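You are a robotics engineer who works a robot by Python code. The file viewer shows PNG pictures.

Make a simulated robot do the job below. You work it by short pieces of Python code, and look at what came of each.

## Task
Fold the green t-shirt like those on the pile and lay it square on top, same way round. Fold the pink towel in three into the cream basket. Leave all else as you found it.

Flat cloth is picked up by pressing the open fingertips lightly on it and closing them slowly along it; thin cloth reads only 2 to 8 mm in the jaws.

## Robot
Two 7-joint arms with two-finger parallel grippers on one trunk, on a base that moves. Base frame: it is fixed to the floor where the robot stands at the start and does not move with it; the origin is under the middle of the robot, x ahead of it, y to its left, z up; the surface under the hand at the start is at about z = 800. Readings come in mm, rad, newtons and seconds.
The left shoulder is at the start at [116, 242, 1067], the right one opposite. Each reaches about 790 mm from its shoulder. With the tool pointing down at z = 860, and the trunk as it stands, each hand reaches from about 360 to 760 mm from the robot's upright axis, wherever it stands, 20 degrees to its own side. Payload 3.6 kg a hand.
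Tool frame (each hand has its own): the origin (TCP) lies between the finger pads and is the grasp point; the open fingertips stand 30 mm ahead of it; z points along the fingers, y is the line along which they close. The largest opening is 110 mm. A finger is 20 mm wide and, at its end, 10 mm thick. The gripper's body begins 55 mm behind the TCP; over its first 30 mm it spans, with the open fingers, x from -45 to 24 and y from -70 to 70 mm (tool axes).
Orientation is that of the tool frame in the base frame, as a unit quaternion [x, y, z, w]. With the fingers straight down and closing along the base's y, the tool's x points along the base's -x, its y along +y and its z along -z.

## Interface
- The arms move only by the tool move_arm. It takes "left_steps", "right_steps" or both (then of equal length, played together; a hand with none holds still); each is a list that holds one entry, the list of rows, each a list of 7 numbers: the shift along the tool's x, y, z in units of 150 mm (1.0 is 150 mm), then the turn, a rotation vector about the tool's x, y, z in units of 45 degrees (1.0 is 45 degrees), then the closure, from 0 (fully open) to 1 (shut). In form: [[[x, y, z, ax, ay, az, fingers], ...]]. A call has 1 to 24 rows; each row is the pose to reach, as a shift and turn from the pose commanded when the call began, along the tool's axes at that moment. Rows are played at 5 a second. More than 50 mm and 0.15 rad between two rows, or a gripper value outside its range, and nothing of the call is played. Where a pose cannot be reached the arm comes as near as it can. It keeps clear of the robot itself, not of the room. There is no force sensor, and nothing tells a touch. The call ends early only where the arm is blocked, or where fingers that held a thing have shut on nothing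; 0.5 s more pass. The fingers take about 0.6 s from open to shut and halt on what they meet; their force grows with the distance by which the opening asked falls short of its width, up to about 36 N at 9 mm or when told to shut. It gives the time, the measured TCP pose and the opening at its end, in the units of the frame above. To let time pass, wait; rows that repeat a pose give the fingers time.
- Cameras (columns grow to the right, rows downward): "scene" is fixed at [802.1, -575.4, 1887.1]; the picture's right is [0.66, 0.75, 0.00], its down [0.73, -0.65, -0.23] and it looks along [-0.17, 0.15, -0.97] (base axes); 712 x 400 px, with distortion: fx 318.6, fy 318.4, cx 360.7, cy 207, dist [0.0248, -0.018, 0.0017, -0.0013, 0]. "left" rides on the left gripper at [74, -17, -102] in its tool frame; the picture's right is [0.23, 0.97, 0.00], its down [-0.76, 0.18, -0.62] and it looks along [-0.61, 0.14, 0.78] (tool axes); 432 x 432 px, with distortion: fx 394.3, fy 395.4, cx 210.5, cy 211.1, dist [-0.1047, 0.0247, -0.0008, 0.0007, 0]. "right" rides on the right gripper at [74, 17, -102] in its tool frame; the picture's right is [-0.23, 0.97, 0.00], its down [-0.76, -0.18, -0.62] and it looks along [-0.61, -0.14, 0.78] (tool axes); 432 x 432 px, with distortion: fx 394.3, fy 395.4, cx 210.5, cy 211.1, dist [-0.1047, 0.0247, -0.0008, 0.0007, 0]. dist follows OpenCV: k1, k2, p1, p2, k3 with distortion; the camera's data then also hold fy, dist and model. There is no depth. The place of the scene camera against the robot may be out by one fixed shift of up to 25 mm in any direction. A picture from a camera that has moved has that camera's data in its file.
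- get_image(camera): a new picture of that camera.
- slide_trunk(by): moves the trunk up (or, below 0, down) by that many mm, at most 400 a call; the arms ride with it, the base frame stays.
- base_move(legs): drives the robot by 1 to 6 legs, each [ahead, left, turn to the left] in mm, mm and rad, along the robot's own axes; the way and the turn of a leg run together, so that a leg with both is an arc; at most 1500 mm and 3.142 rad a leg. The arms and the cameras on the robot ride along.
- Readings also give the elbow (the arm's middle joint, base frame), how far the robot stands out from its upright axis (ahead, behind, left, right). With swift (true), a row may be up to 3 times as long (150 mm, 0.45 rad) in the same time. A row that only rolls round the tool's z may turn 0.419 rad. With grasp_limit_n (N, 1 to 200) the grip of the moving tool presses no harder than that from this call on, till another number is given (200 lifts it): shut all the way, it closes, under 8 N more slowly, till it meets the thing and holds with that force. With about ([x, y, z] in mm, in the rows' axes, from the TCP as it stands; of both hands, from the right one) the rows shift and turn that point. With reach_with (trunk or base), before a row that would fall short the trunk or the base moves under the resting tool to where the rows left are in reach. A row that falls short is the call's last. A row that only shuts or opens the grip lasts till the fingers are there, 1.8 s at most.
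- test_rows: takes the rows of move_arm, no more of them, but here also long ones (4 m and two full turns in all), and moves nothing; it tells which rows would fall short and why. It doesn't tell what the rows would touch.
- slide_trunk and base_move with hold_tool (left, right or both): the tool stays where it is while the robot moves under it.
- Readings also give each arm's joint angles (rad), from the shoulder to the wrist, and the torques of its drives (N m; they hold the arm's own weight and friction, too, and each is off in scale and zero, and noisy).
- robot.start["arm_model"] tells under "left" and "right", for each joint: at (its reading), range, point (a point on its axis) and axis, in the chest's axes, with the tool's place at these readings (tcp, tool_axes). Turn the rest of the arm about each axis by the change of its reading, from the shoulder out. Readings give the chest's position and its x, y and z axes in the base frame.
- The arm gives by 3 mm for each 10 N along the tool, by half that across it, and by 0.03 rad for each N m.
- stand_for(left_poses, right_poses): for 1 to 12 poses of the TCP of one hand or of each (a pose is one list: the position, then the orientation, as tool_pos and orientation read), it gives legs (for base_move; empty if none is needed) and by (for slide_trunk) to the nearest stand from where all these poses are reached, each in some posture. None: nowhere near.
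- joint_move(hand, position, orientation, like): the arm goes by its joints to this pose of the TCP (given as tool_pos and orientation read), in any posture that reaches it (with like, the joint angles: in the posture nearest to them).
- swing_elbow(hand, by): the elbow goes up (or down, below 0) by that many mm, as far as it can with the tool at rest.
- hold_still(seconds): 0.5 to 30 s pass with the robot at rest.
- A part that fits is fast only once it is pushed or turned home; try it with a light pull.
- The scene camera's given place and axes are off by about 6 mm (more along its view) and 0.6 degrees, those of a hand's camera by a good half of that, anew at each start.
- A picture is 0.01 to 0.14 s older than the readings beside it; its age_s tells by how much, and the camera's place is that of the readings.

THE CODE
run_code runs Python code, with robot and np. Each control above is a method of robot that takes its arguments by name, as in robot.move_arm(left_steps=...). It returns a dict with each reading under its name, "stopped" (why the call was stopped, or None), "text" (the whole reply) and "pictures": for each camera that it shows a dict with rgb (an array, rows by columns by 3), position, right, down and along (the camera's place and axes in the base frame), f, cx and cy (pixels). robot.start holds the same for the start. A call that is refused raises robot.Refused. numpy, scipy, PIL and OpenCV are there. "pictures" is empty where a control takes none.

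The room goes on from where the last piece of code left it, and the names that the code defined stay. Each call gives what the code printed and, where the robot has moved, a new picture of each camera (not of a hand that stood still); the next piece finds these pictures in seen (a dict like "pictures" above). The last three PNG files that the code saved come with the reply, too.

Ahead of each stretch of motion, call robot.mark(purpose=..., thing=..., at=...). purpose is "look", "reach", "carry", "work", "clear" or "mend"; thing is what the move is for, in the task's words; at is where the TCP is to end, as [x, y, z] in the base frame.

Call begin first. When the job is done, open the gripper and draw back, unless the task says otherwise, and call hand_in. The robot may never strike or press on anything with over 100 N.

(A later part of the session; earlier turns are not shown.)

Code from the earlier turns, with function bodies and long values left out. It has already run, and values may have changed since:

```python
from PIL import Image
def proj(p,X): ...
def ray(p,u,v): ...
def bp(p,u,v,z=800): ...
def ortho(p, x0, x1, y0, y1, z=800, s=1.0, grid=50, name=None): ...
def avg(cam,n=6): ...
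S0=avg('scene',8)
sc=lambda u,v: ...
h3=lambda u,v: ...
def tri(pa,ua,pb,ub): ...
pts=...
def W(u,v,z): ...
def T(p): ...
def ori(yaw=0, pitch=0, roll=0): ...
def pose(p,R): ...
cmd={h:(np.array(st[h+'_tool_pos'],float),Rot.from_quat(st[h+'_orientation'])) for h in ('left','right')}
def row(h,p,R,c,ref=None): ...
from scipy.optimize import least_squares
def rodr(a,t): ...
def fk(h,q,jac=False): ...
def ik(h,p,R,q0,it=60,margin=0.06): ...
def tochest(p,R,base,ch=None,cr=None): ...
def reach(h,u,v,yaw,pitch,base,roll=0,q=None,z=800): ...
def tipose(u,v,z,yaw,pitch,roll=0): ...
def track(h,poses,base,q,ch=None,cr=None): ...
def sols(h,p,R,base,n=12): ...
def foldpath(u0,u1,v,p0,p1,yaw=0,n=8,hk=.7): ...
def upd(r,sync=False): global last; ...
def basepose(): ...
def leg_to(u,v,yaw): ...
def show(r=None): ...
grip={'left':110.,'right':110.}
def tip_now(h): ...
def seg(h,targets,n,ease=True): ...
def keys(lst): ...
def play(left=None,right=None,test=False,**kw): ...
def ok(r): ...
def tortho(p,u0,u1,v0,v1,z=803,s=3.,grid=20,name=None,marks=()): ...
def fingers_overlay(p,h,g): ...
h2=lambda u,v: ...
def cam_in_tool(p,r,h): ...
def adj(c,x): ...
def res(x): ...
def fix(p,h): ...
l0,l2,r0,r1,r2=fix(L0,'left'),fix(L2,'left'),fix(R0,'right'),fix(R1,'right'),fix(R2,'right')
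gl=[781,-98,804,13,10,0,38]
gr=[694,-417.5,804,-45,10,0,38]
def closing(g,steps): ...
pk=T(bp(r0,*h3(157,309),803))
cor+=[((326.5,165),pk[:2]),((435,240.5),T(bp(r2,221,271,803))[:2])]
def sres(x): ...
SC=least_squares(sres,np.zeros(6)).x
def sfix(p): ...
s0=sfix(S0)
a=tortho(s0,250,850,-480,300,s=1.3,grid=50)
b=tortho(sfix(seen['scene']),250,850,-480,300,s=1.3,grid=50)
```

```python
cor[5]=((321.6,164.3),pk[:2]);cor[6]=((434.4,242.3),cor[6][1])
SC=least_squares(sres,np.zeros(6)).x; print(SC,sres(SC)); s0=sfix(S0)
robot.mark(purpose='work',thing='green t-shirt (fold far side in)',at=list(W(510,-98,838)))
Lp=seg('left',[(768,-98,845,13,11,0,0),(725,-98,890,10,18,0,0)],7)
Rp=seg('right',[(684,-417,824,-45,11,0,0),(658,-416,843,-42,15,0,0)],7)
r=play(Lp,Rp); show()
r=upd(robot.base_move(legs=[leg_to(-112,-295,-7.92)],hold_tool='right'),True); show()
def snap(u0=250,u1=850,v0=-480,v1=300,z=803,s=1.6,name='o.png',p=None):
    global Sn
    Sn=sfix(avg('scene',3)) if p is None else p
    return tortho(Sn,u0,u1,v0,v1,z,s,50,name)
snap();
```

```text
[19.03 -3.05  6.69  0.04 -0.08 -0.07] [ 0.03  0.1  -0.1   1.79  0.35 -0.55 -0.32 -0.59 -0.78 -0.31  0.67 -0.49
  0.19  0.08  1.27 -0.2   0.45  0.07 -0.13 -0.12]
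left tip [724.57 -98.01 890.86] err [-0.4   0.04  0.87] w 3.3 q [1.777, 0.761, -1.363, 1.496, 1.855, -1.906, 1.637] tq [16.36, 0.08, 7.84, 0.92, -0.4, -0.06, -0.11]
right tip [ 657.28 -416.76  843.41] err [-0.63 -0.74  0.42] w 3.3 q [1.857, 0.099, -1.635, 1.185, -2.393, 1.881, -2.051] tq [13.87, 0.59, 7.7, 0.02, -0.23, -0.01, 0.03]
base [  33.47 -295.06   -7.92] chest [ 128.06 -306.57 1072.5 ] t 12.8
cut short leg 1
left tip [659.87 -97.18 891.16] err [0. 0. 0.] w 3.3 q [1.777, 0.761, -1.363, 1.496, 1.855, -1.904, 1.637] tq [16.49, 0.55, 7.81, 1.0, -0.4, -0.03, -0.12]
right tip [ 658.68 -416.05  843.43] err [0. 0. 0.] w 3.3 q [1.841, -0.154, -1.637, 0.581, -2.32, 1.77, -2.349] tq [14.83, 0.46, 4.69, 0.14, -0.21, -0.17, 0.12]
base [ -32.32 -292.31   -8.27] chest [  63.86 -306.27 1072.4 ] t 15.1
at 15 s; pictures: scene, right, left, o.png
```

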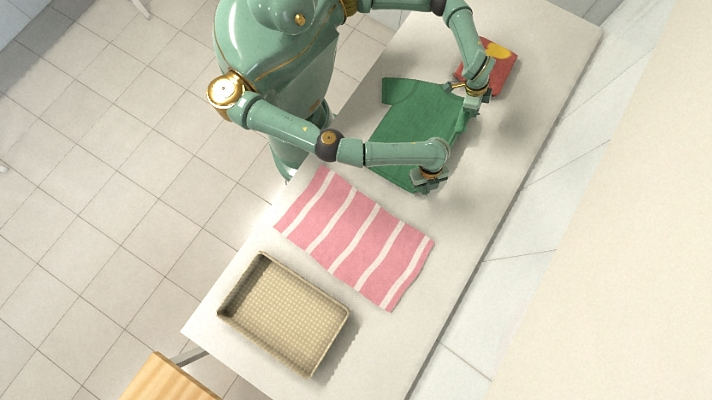

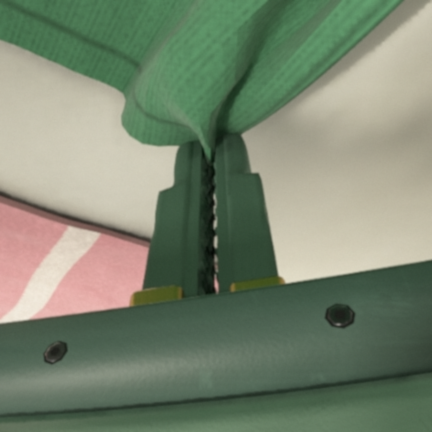

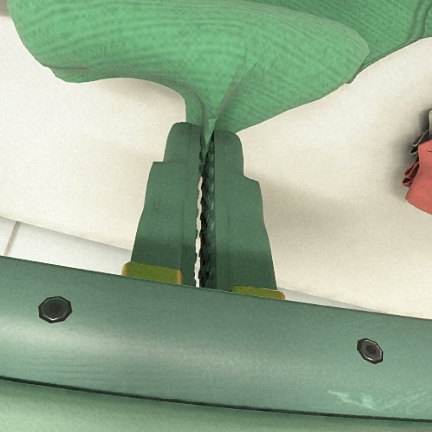

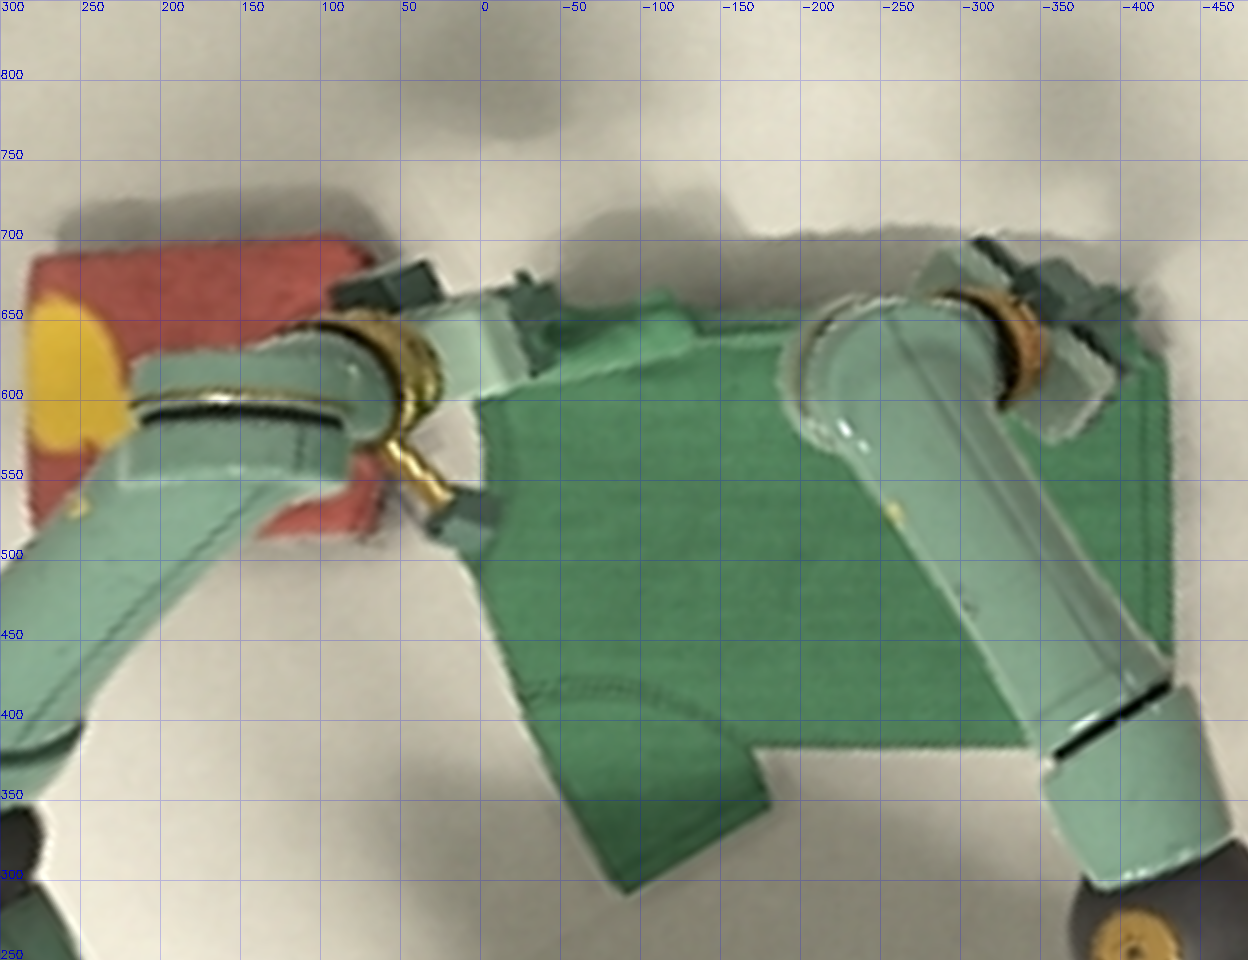

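```python
Lp=seg('left',[(590,-98,878,4,30,0,0),(545,-98,848,0,38,0,0),(522,-98,820,0,42,0,0)],10)
Rp=seg('right',[(632,-416,843,-40,24,8,0),(612,-416,830,-40,30,10,0),(601,-416,818,-40,33,12,0)],10)
r=play(Lp,Rp,test=True)
if 'every row' in r['text']:
    play(Lp,Rp); show(); snap()
```

```text
TEST every row is in reach
left tip [521.62 -98.7  819.81] err [-0.27 -0.59 -0.09] w 3.3 q [1.436, 1.143, -1.461, 2.398, 1.056, -1.693, 1.993] tq [9.91, 3.29, 6.24, 1.84, -0.43, -0.34, -0.2]
right tip [ 600.36 -415.45  817.77] err [-0.68  0.33 -0.21] w 3.3 q [1.885, 0.199, -1.845, 1.552, -2.62, 1.58, -1.607] tq [12.06, 0.66, 8.21, -0.81, -0.43, 0.05, 0.0]
base [ -32.32 -292.31   -8.27] chest [  63.88 -306.17 1072.3 ] t 17.6
at 19 s; pictures: scene, right, left, o.png
```

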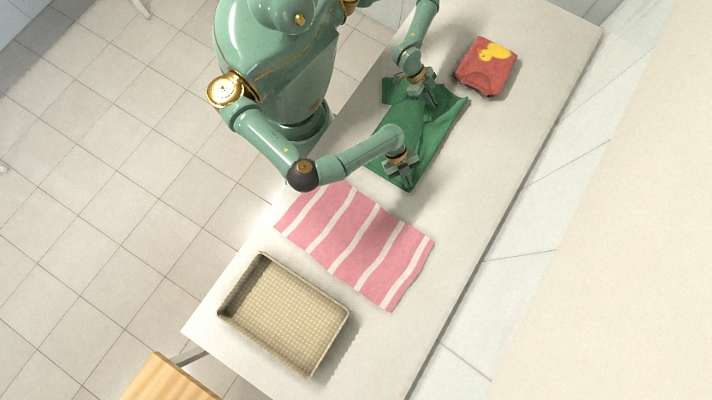

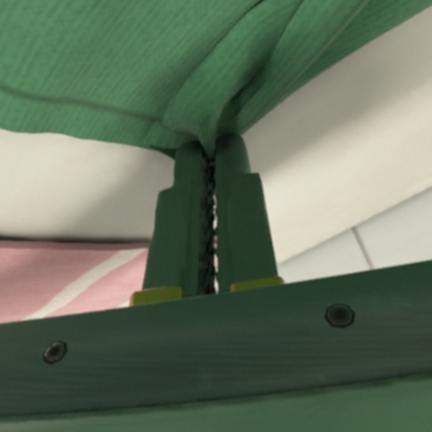

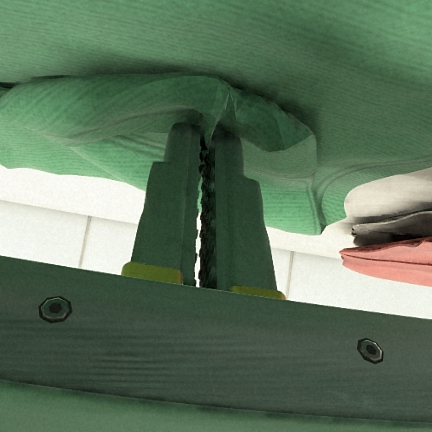

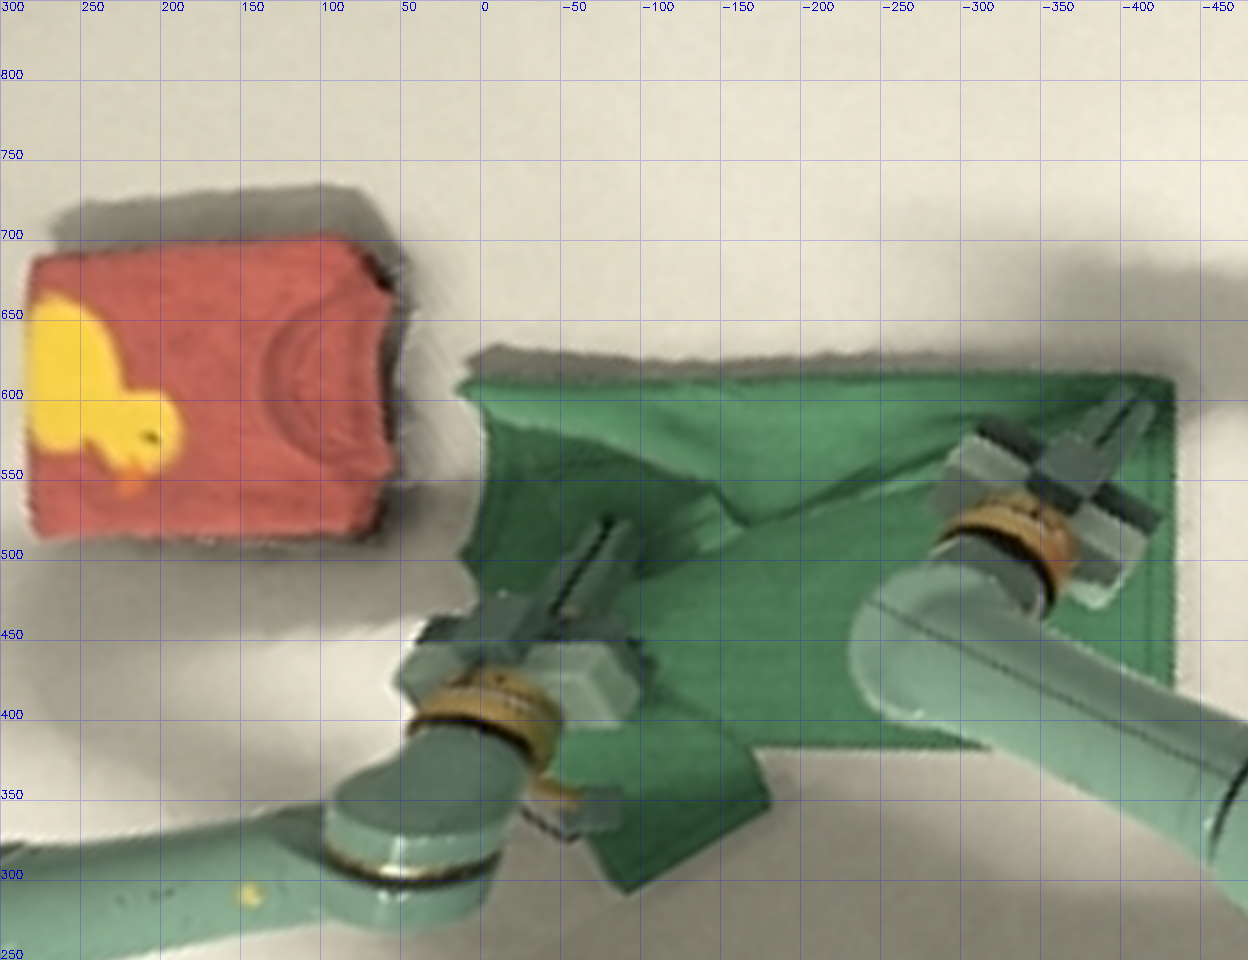

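```python
def crop(p,x0,y0,x1,y1,k,name): Image.fromarray(p['rgb'][y0:y1,x0:x1]).resize(((x1-x0)*k,(y1-y0)*k),Image.BICUBIC).save(name)
Sn=sfix(avg('scene',8)); crop(Sn,360,60,490,205,9,'s.png')
def big(cam,name,k=2.5,gam=.7):
    p=avg(cam,3); im=(255*(p['rgb']/255.)**gam).astype(np.uint8)
    Image.fromarray(im).resize((int(432*k),)*2,Image.BICUBIC).save(name); return fix(p,cam)
l3=big('left','l.png');r3=big('right','r.png')
```

```text
at 22 s; pictures: s.png, l.png, r.png
```

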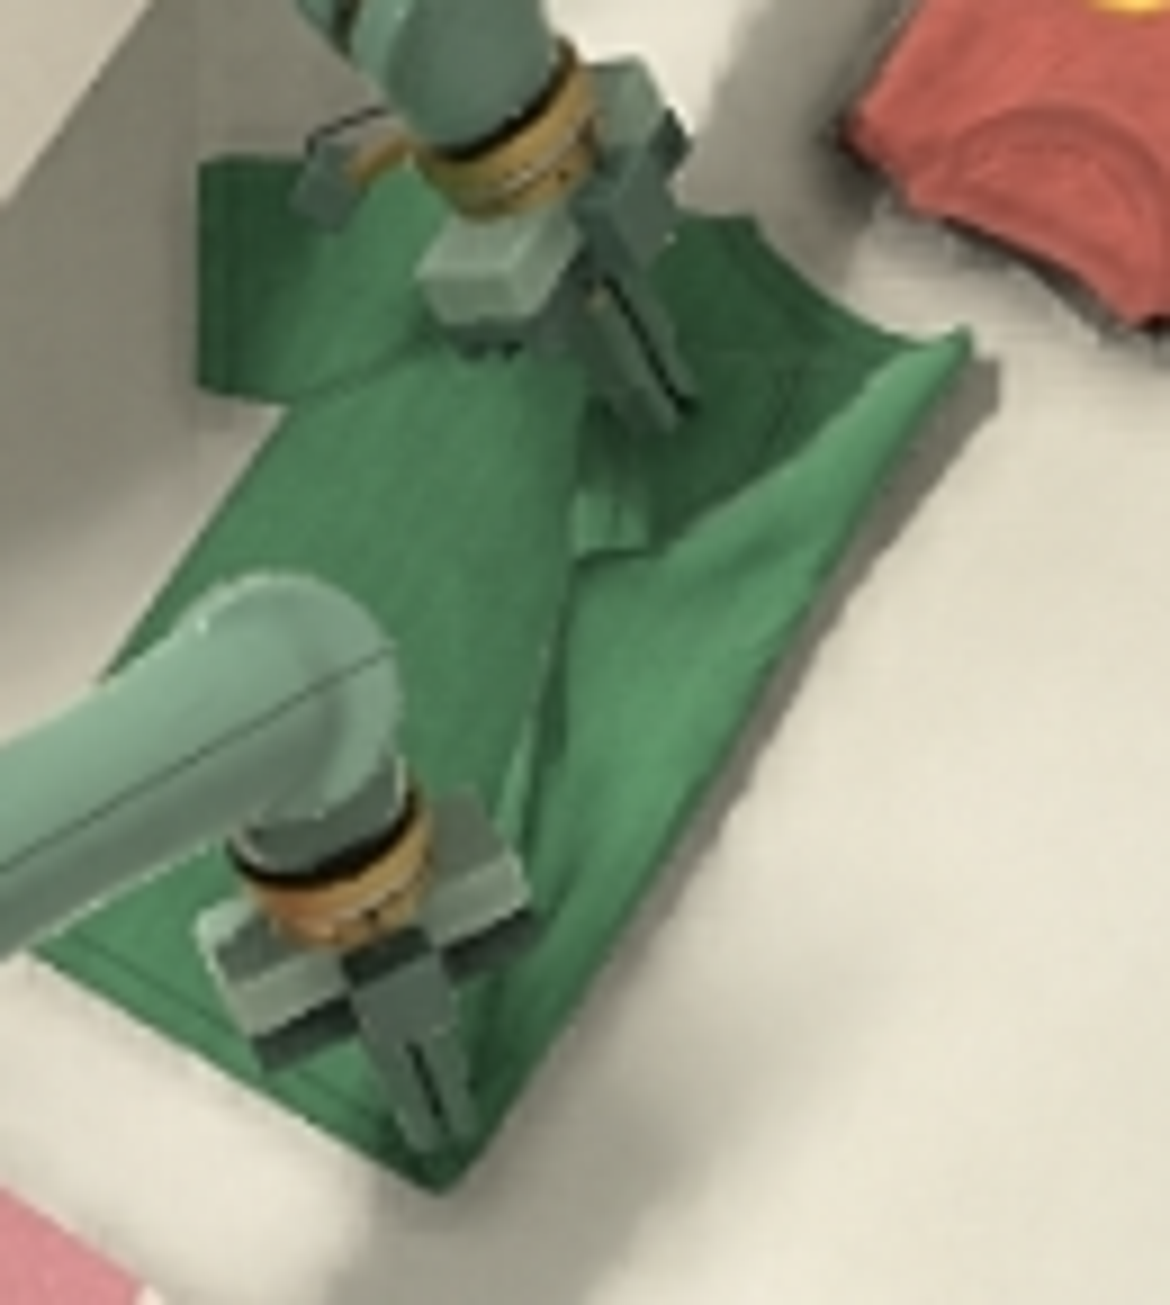

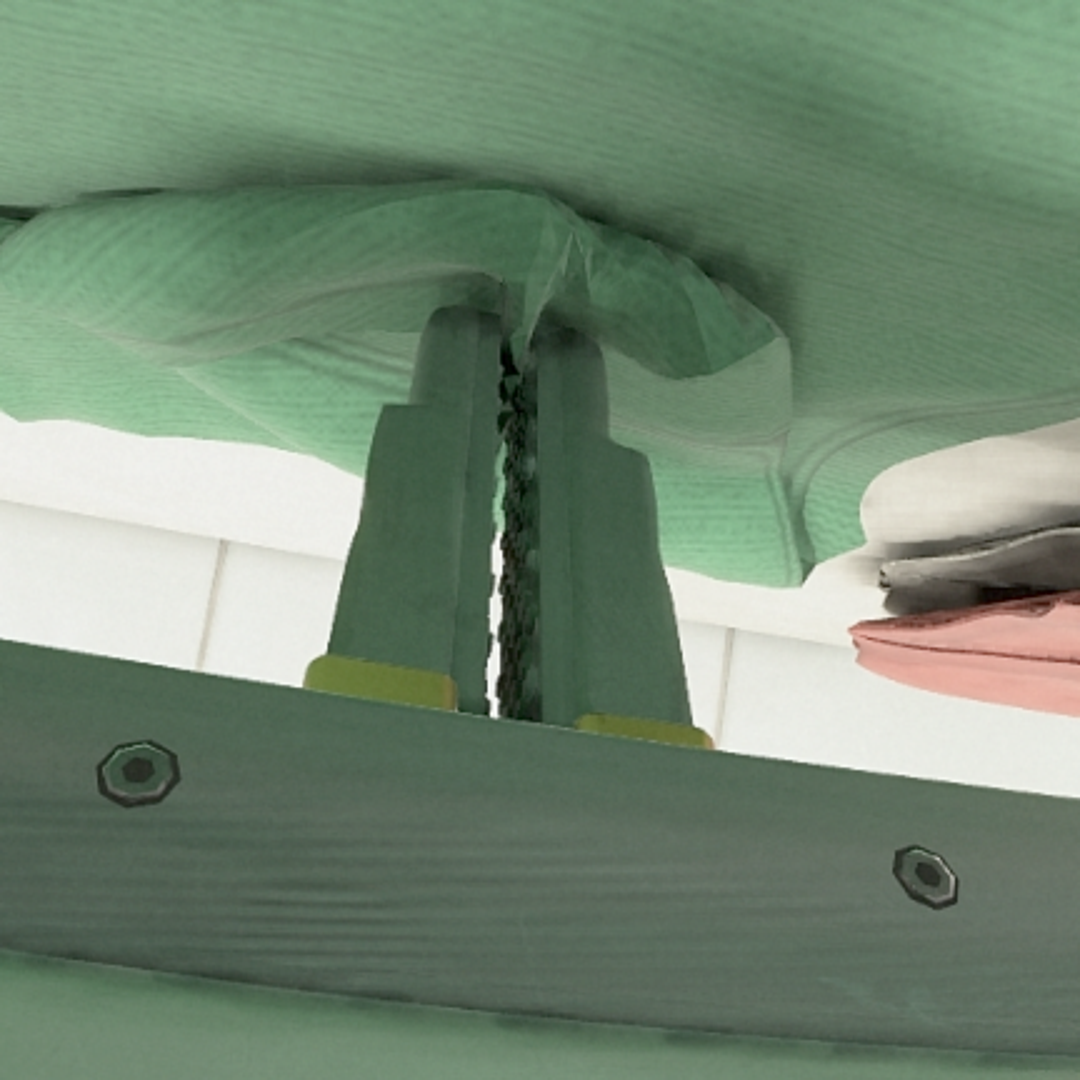

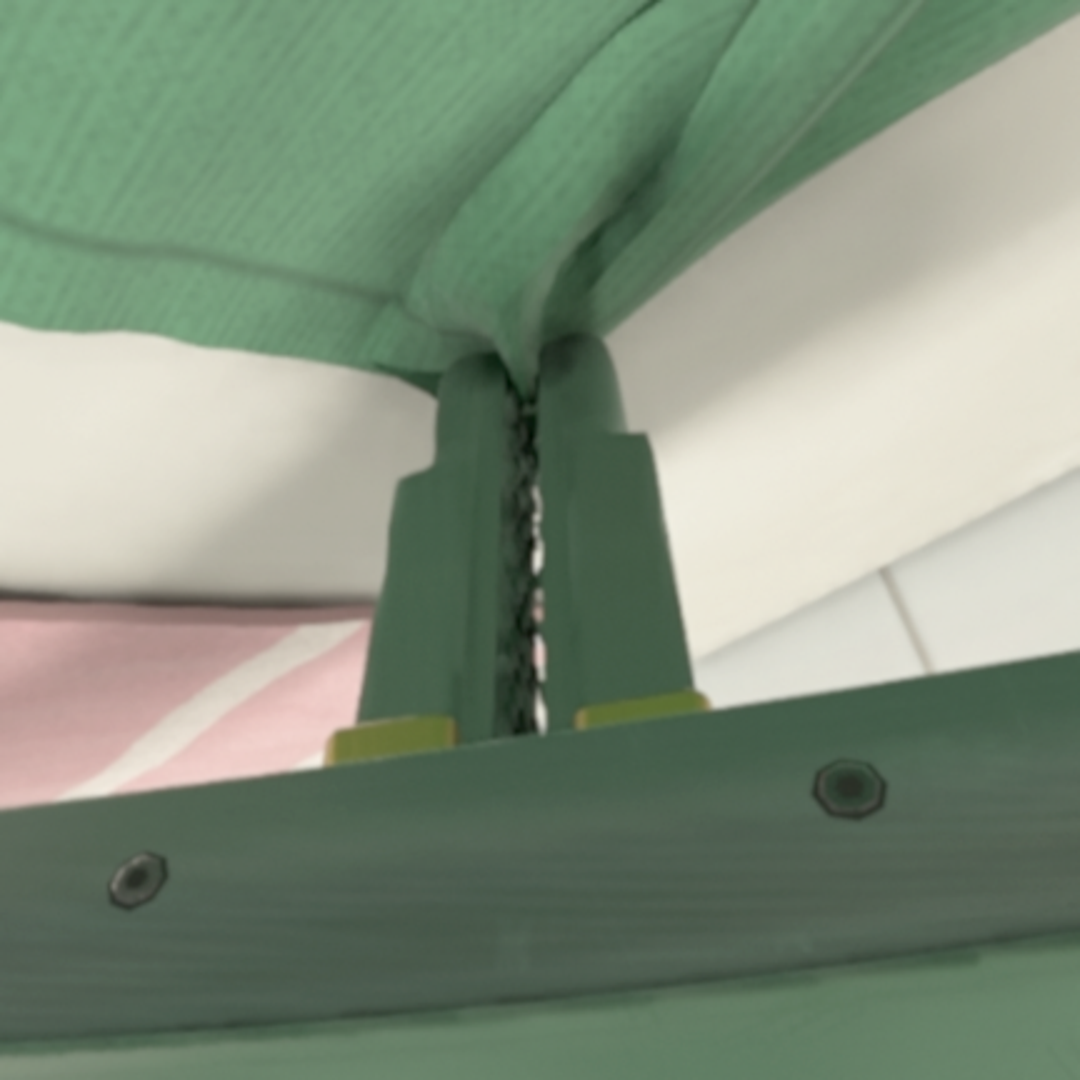

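```python
robot.mark(purpose='mend',thing='green t-shirt (set far fold line)',at=list(W(550,-98,855)))
Lp=seg('left',[(560,-98,858,0,36,0,0),(605,-98,900,0,30,0,0),(650,-98,905,0,28,0,0)],9)+keys([(650,-98,905,0,28,0,0)])
Rp=seg('right',[(622,-416,836,-30,30,6,0),(645,-414,848,-15,28,0,0),(662,-412,850,0,28,0,0)],9)+keys([(662,-412,850,0,28,0,0)])
r=play(Lp,Rp,test=True)
if 'every row' in r['text']:
    play(Lp,Rp); show(); snap()
```

```text
TEST every row is in reach
left tip [649.99 -98.26 905.  ] err [ 0.03 -0.3   0.01] w 3.3 q [1.723, 0.881, -1.302, 1.737, 1.674, -1.782, 1.517] tq [15.35, 0.71, 7.85, 0.77, -0.43, -0.1, -0.07]
right tip [ 662.24 -411.76  850.08] err [0.12 0.33 0.01] w 3.3 q [1.916, 0.162, -1.777, 1.206, -2.225, 1.332, -2.499] tq [14.07, -0.08, 7.62, -1.01, -0.43, -0.2, 0.03]
base [ -32.32 -292.31   -8.27] chest [  64.1  -306.13 1072.3 ] t 24.0
at 24 s; pictures: scene, right, left, o.png
```

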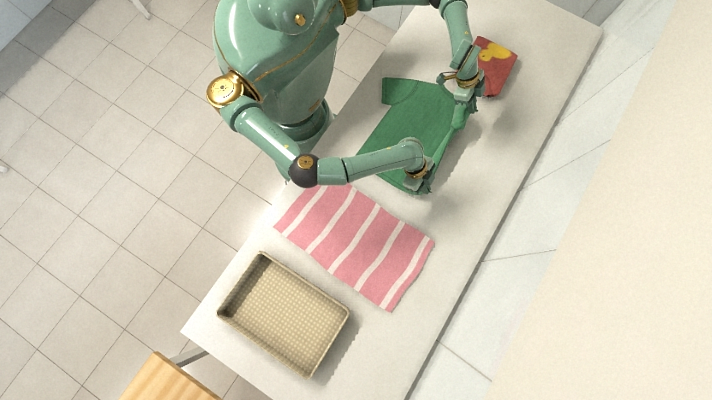

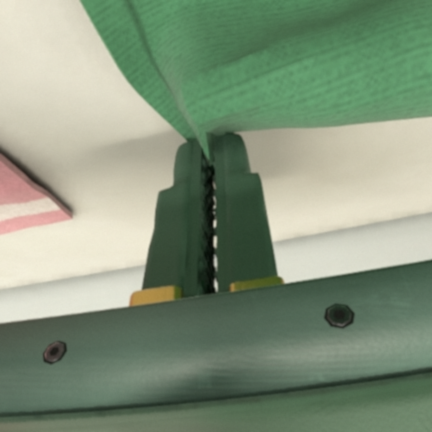

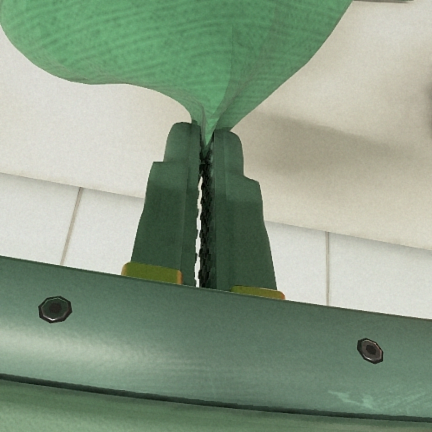

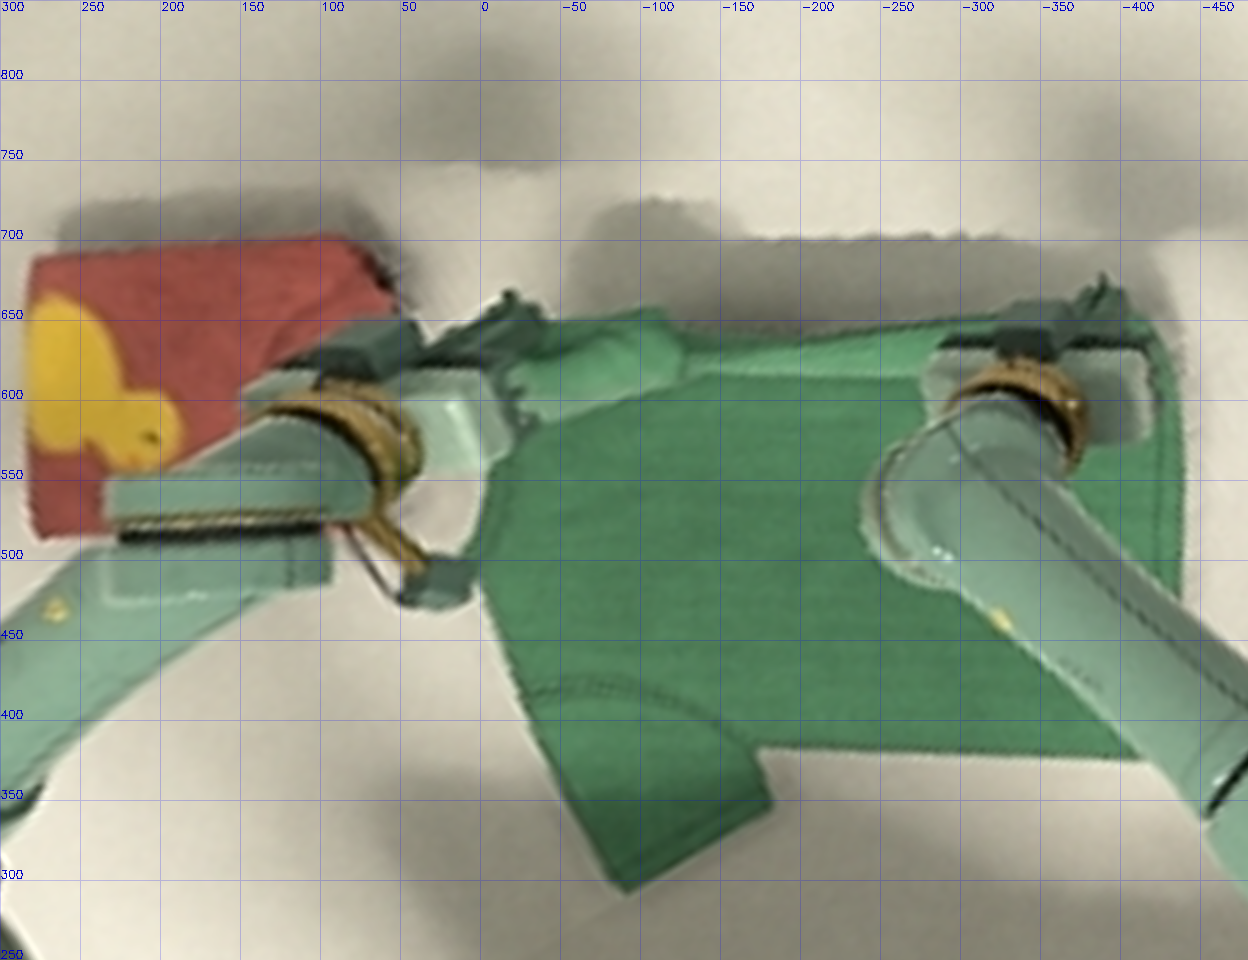

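```python
Lp=seg('left',[(622,-98,886,-3,33,0,0),(590,-98,856,-7,39,0,0),(562,-98,830,-10,43,0,0)],9)
Rp=seg('right',[(645,-408,845,10,33,0,0),(620,-400,828,25,40,0,0)],9)
r=play(Lp,Rp,test=True)
if 'every row' in r['text']:
    play(Lp,Rp); show(); snap(); crop(Sn,360,60,490,205,8,'s.png')
```

```text
TEST every row is in reach
left tip [562.29 -98.32 830.12] err [ 0.34 -0.27  0.16] w 3.3 q [1.407, 1.182, -1.363, 2.264, 1.03, -1.393, 1.59] tq [9.74, 3.07, 7.09, 1.52, -0.76, -0.05, -0.17]
right tip [ 619.35 -399.75  827.77] err [-0.67  0.15 -0.28] w 3.3 q [1.822, 0.426, -1.77, 1.62, -2.386, 0.976, -2.529] tq [12.28, 0.5, 8.88, -0.6, -0.32, -0.53, 0.06]
base [ -32.32 -292.31   -8.27] chest [  63.51 -306.37 1073.2 ] t 26.3
at 26 s; pictures: scene, right, left, o.png, s.png
```

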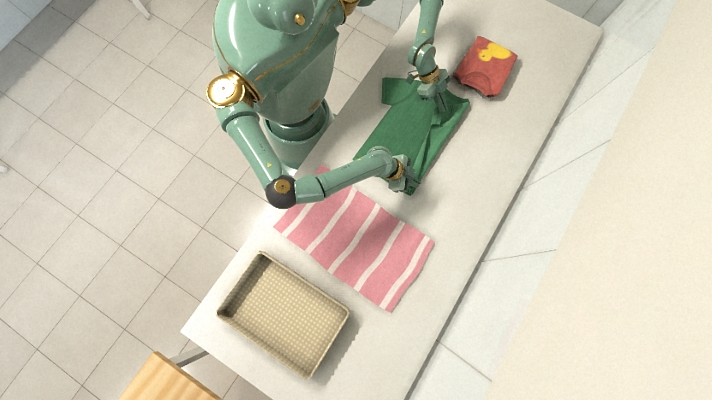

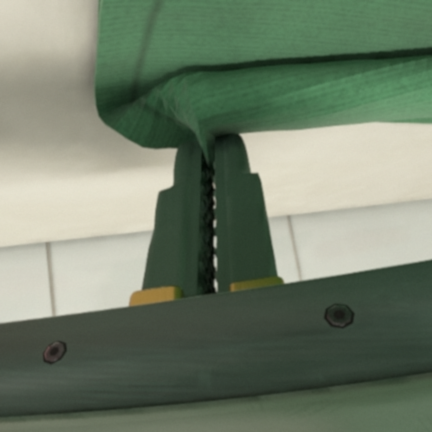

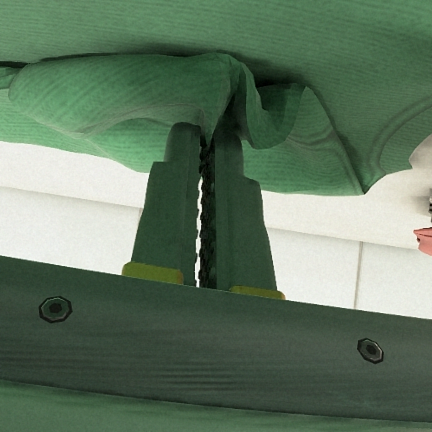

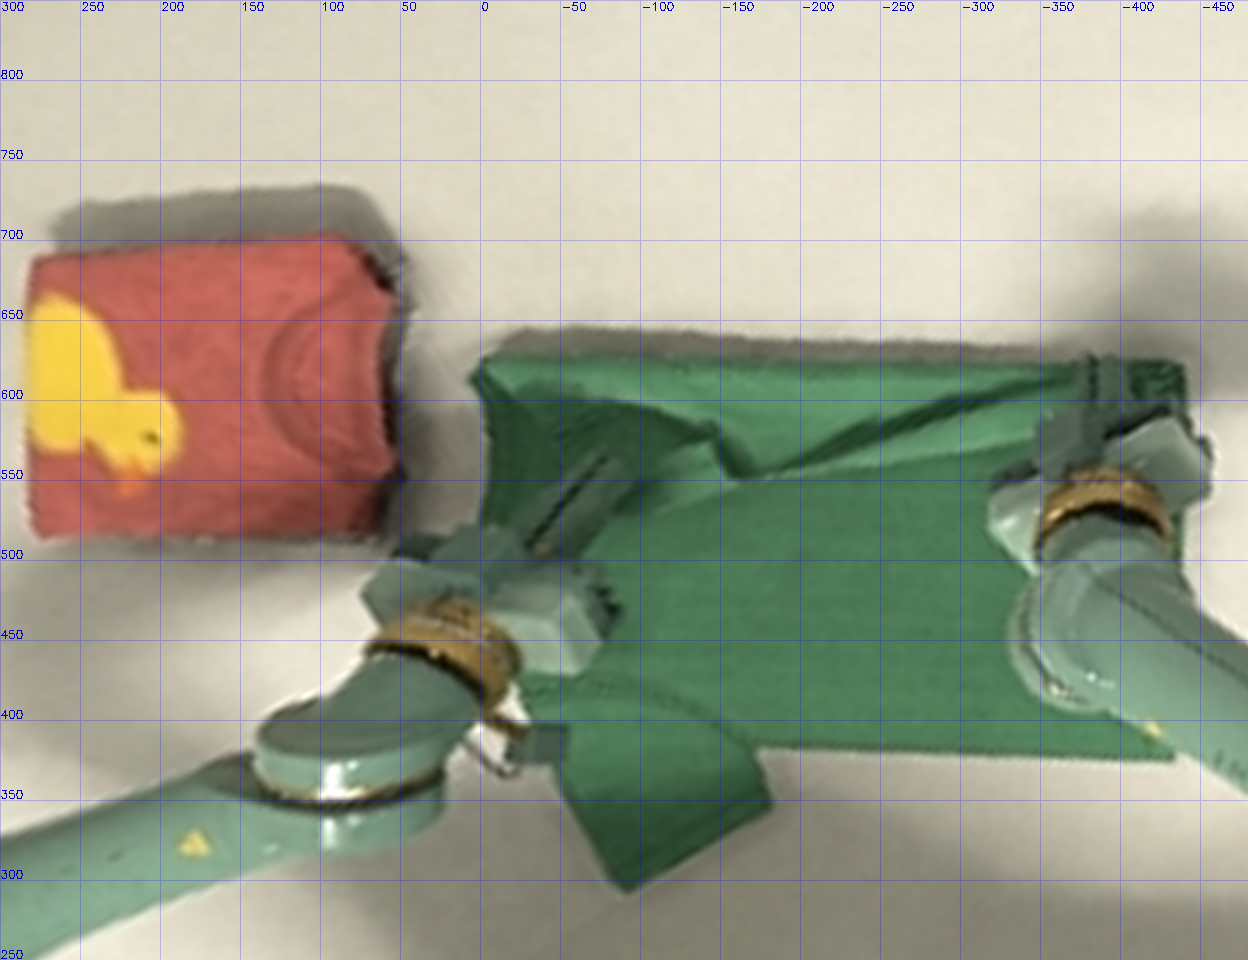

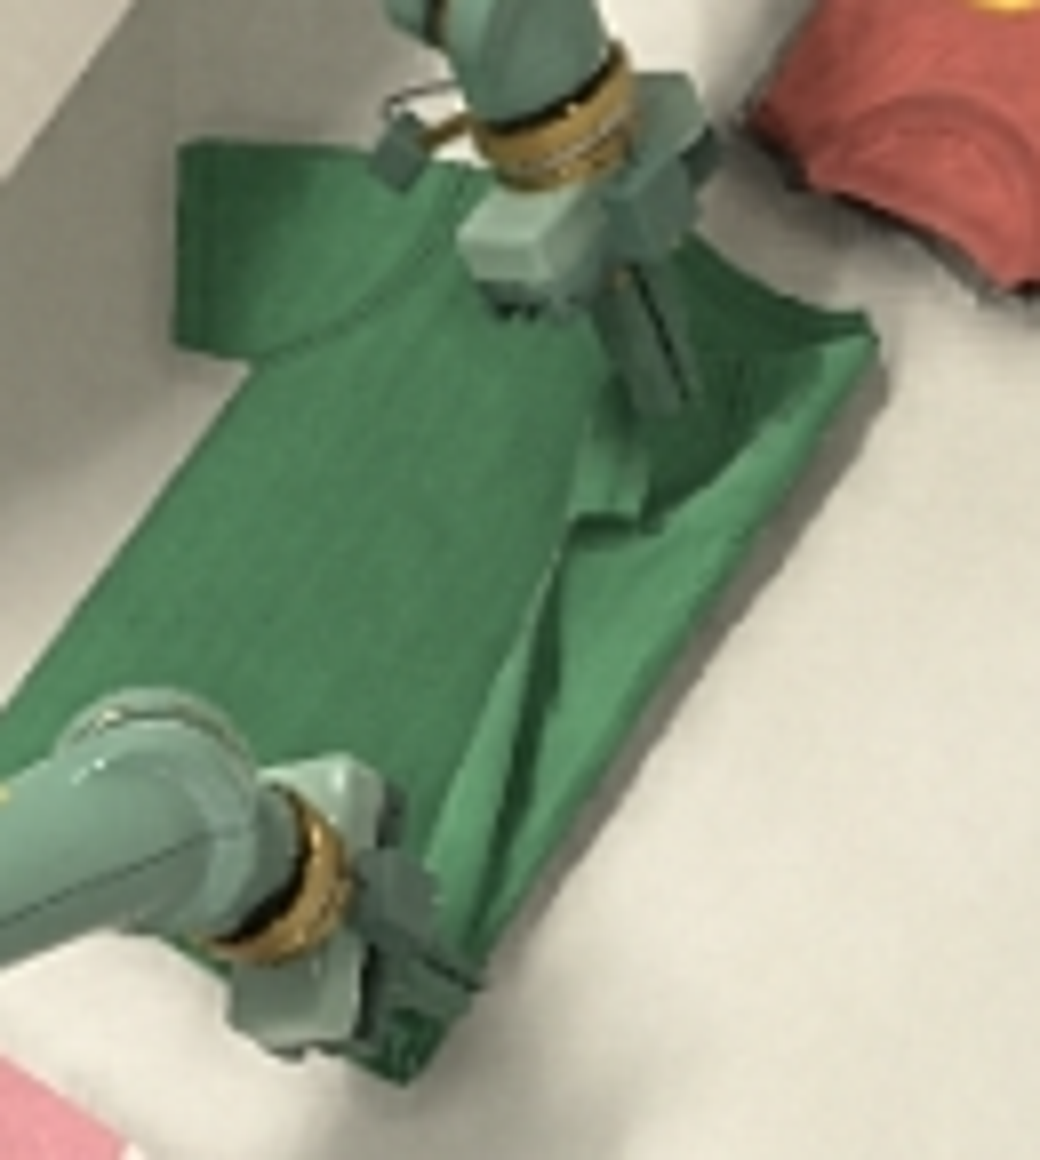

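```python
robot.mark(purpose='clear',thing='green t-shirt',at=list(W(490,-90,930)))
Lp=keys([(561,-98,831,-10,43,0,18),(558,-98,833,-10,43,0,38)])
Rp=keys([(619,-400,829,25,40,0,18),(616,-401,831,25,40,0,38)])
def chain(h,first,targets,n):
    sv=cmd[h],grip[h]; cmd[h]=(first[-1][0],first[-1][1]); grip[h]=first[-1][2]
    out=first+seg(h,targets,n); cmd[h],grip[h]=sv; return out
Lp=chain('left',Lp,[(530,-96,858,-10,38,0,45),(490,-90,900,-10,15,0,45)],7)
Rp=chain('right',Rp,[(590,-412,855,25,35,0,45),(530,-430,900,25,12,0,45)],7)
r=play(Lp,Rp,test=True)
if 'every row' in r['text']:
    play(Lp,Rp); show(); snap(); crop(Sn,360,60,490,205,8,'s.png')
```

```text
TEST every row is in reach
left tip [490.23 -90.61 900.35] err [ 0.14 -0.6   0.32] w 44.4 q [1.768, 1.134, -1.321, 2.217, 2.063, -1.953, 1.665] tq [11.28, 1.29, 6.89, 0.35, -0.2, -0.1, -0.04]
right tip [ 530.01 -430.04  899.86] err [-0.   -0.06 -0.14] w 44.4 q [2.131, 0.401, -1.81, 1.637, -1.873, 1.503, -2.937] tq [12.71, 0.04, 8.2, -1.51, -0.09, -0.07, 0.02]
base [ -32.32 -292.31   -8.27] chest [  63.36 -306.54 1073.2 ] t 28.7
at 29 s; pictures: scene, right, left, o.png, s.png
```

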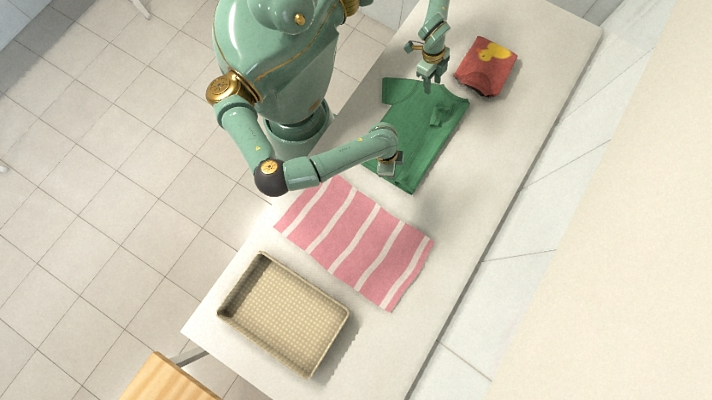

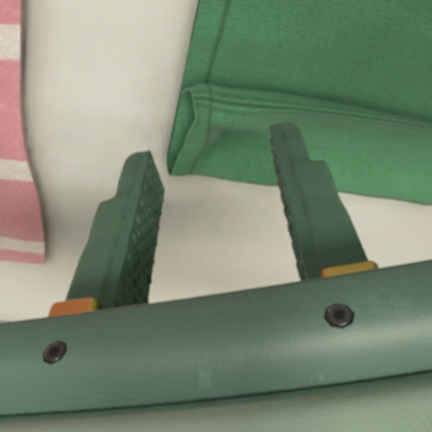

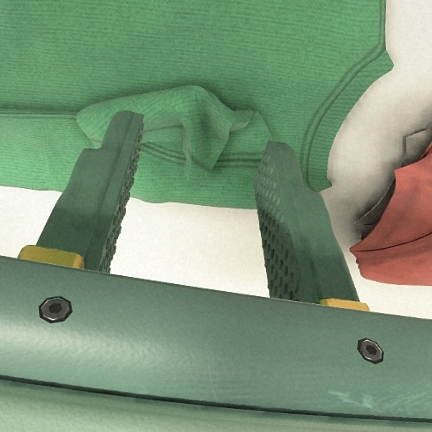

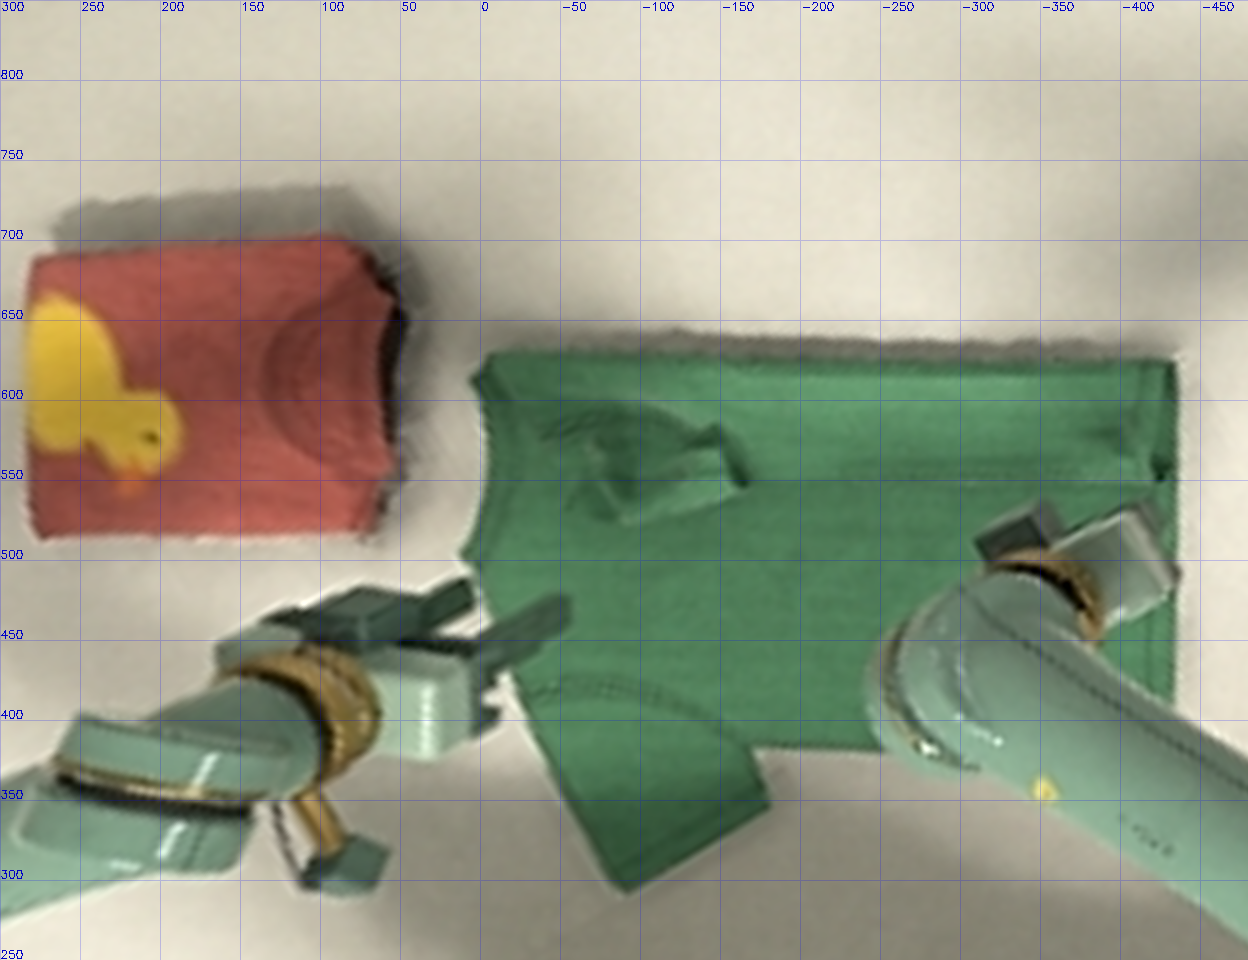

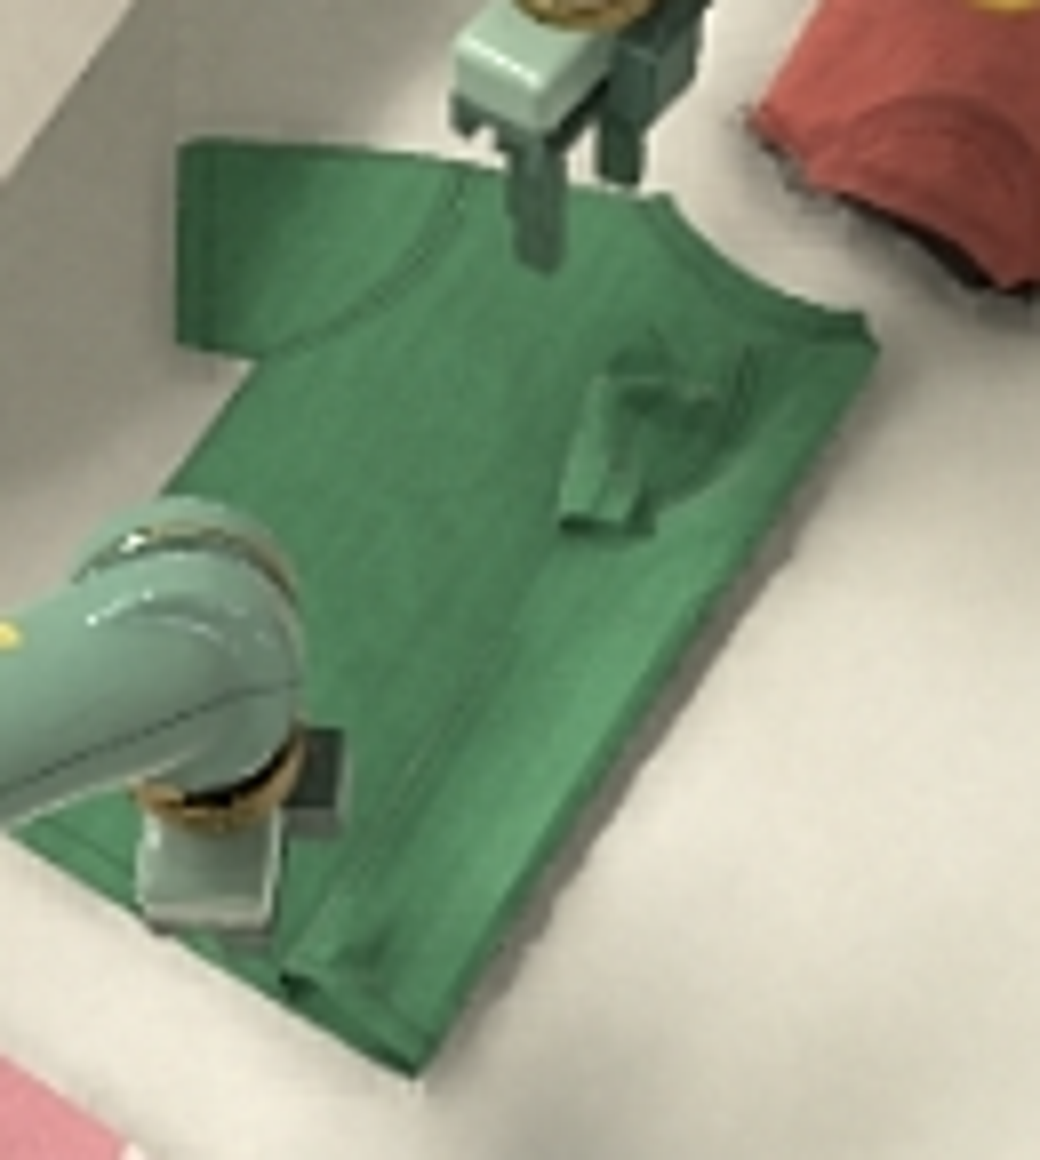

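```python
l4=big('left','l.png',3,.8);r4=big('right','r.png',3,.8)
a=tortho(l4,470,660,-200,40,z=812,s=4);b=tortho(r4,470,660,-470,-310,z=810,s=4)
Image.fromarray(np.hstack([a,b])).save('o.png')
```

```text
at 29 s; pictures: l.png, r.png, o.png
```

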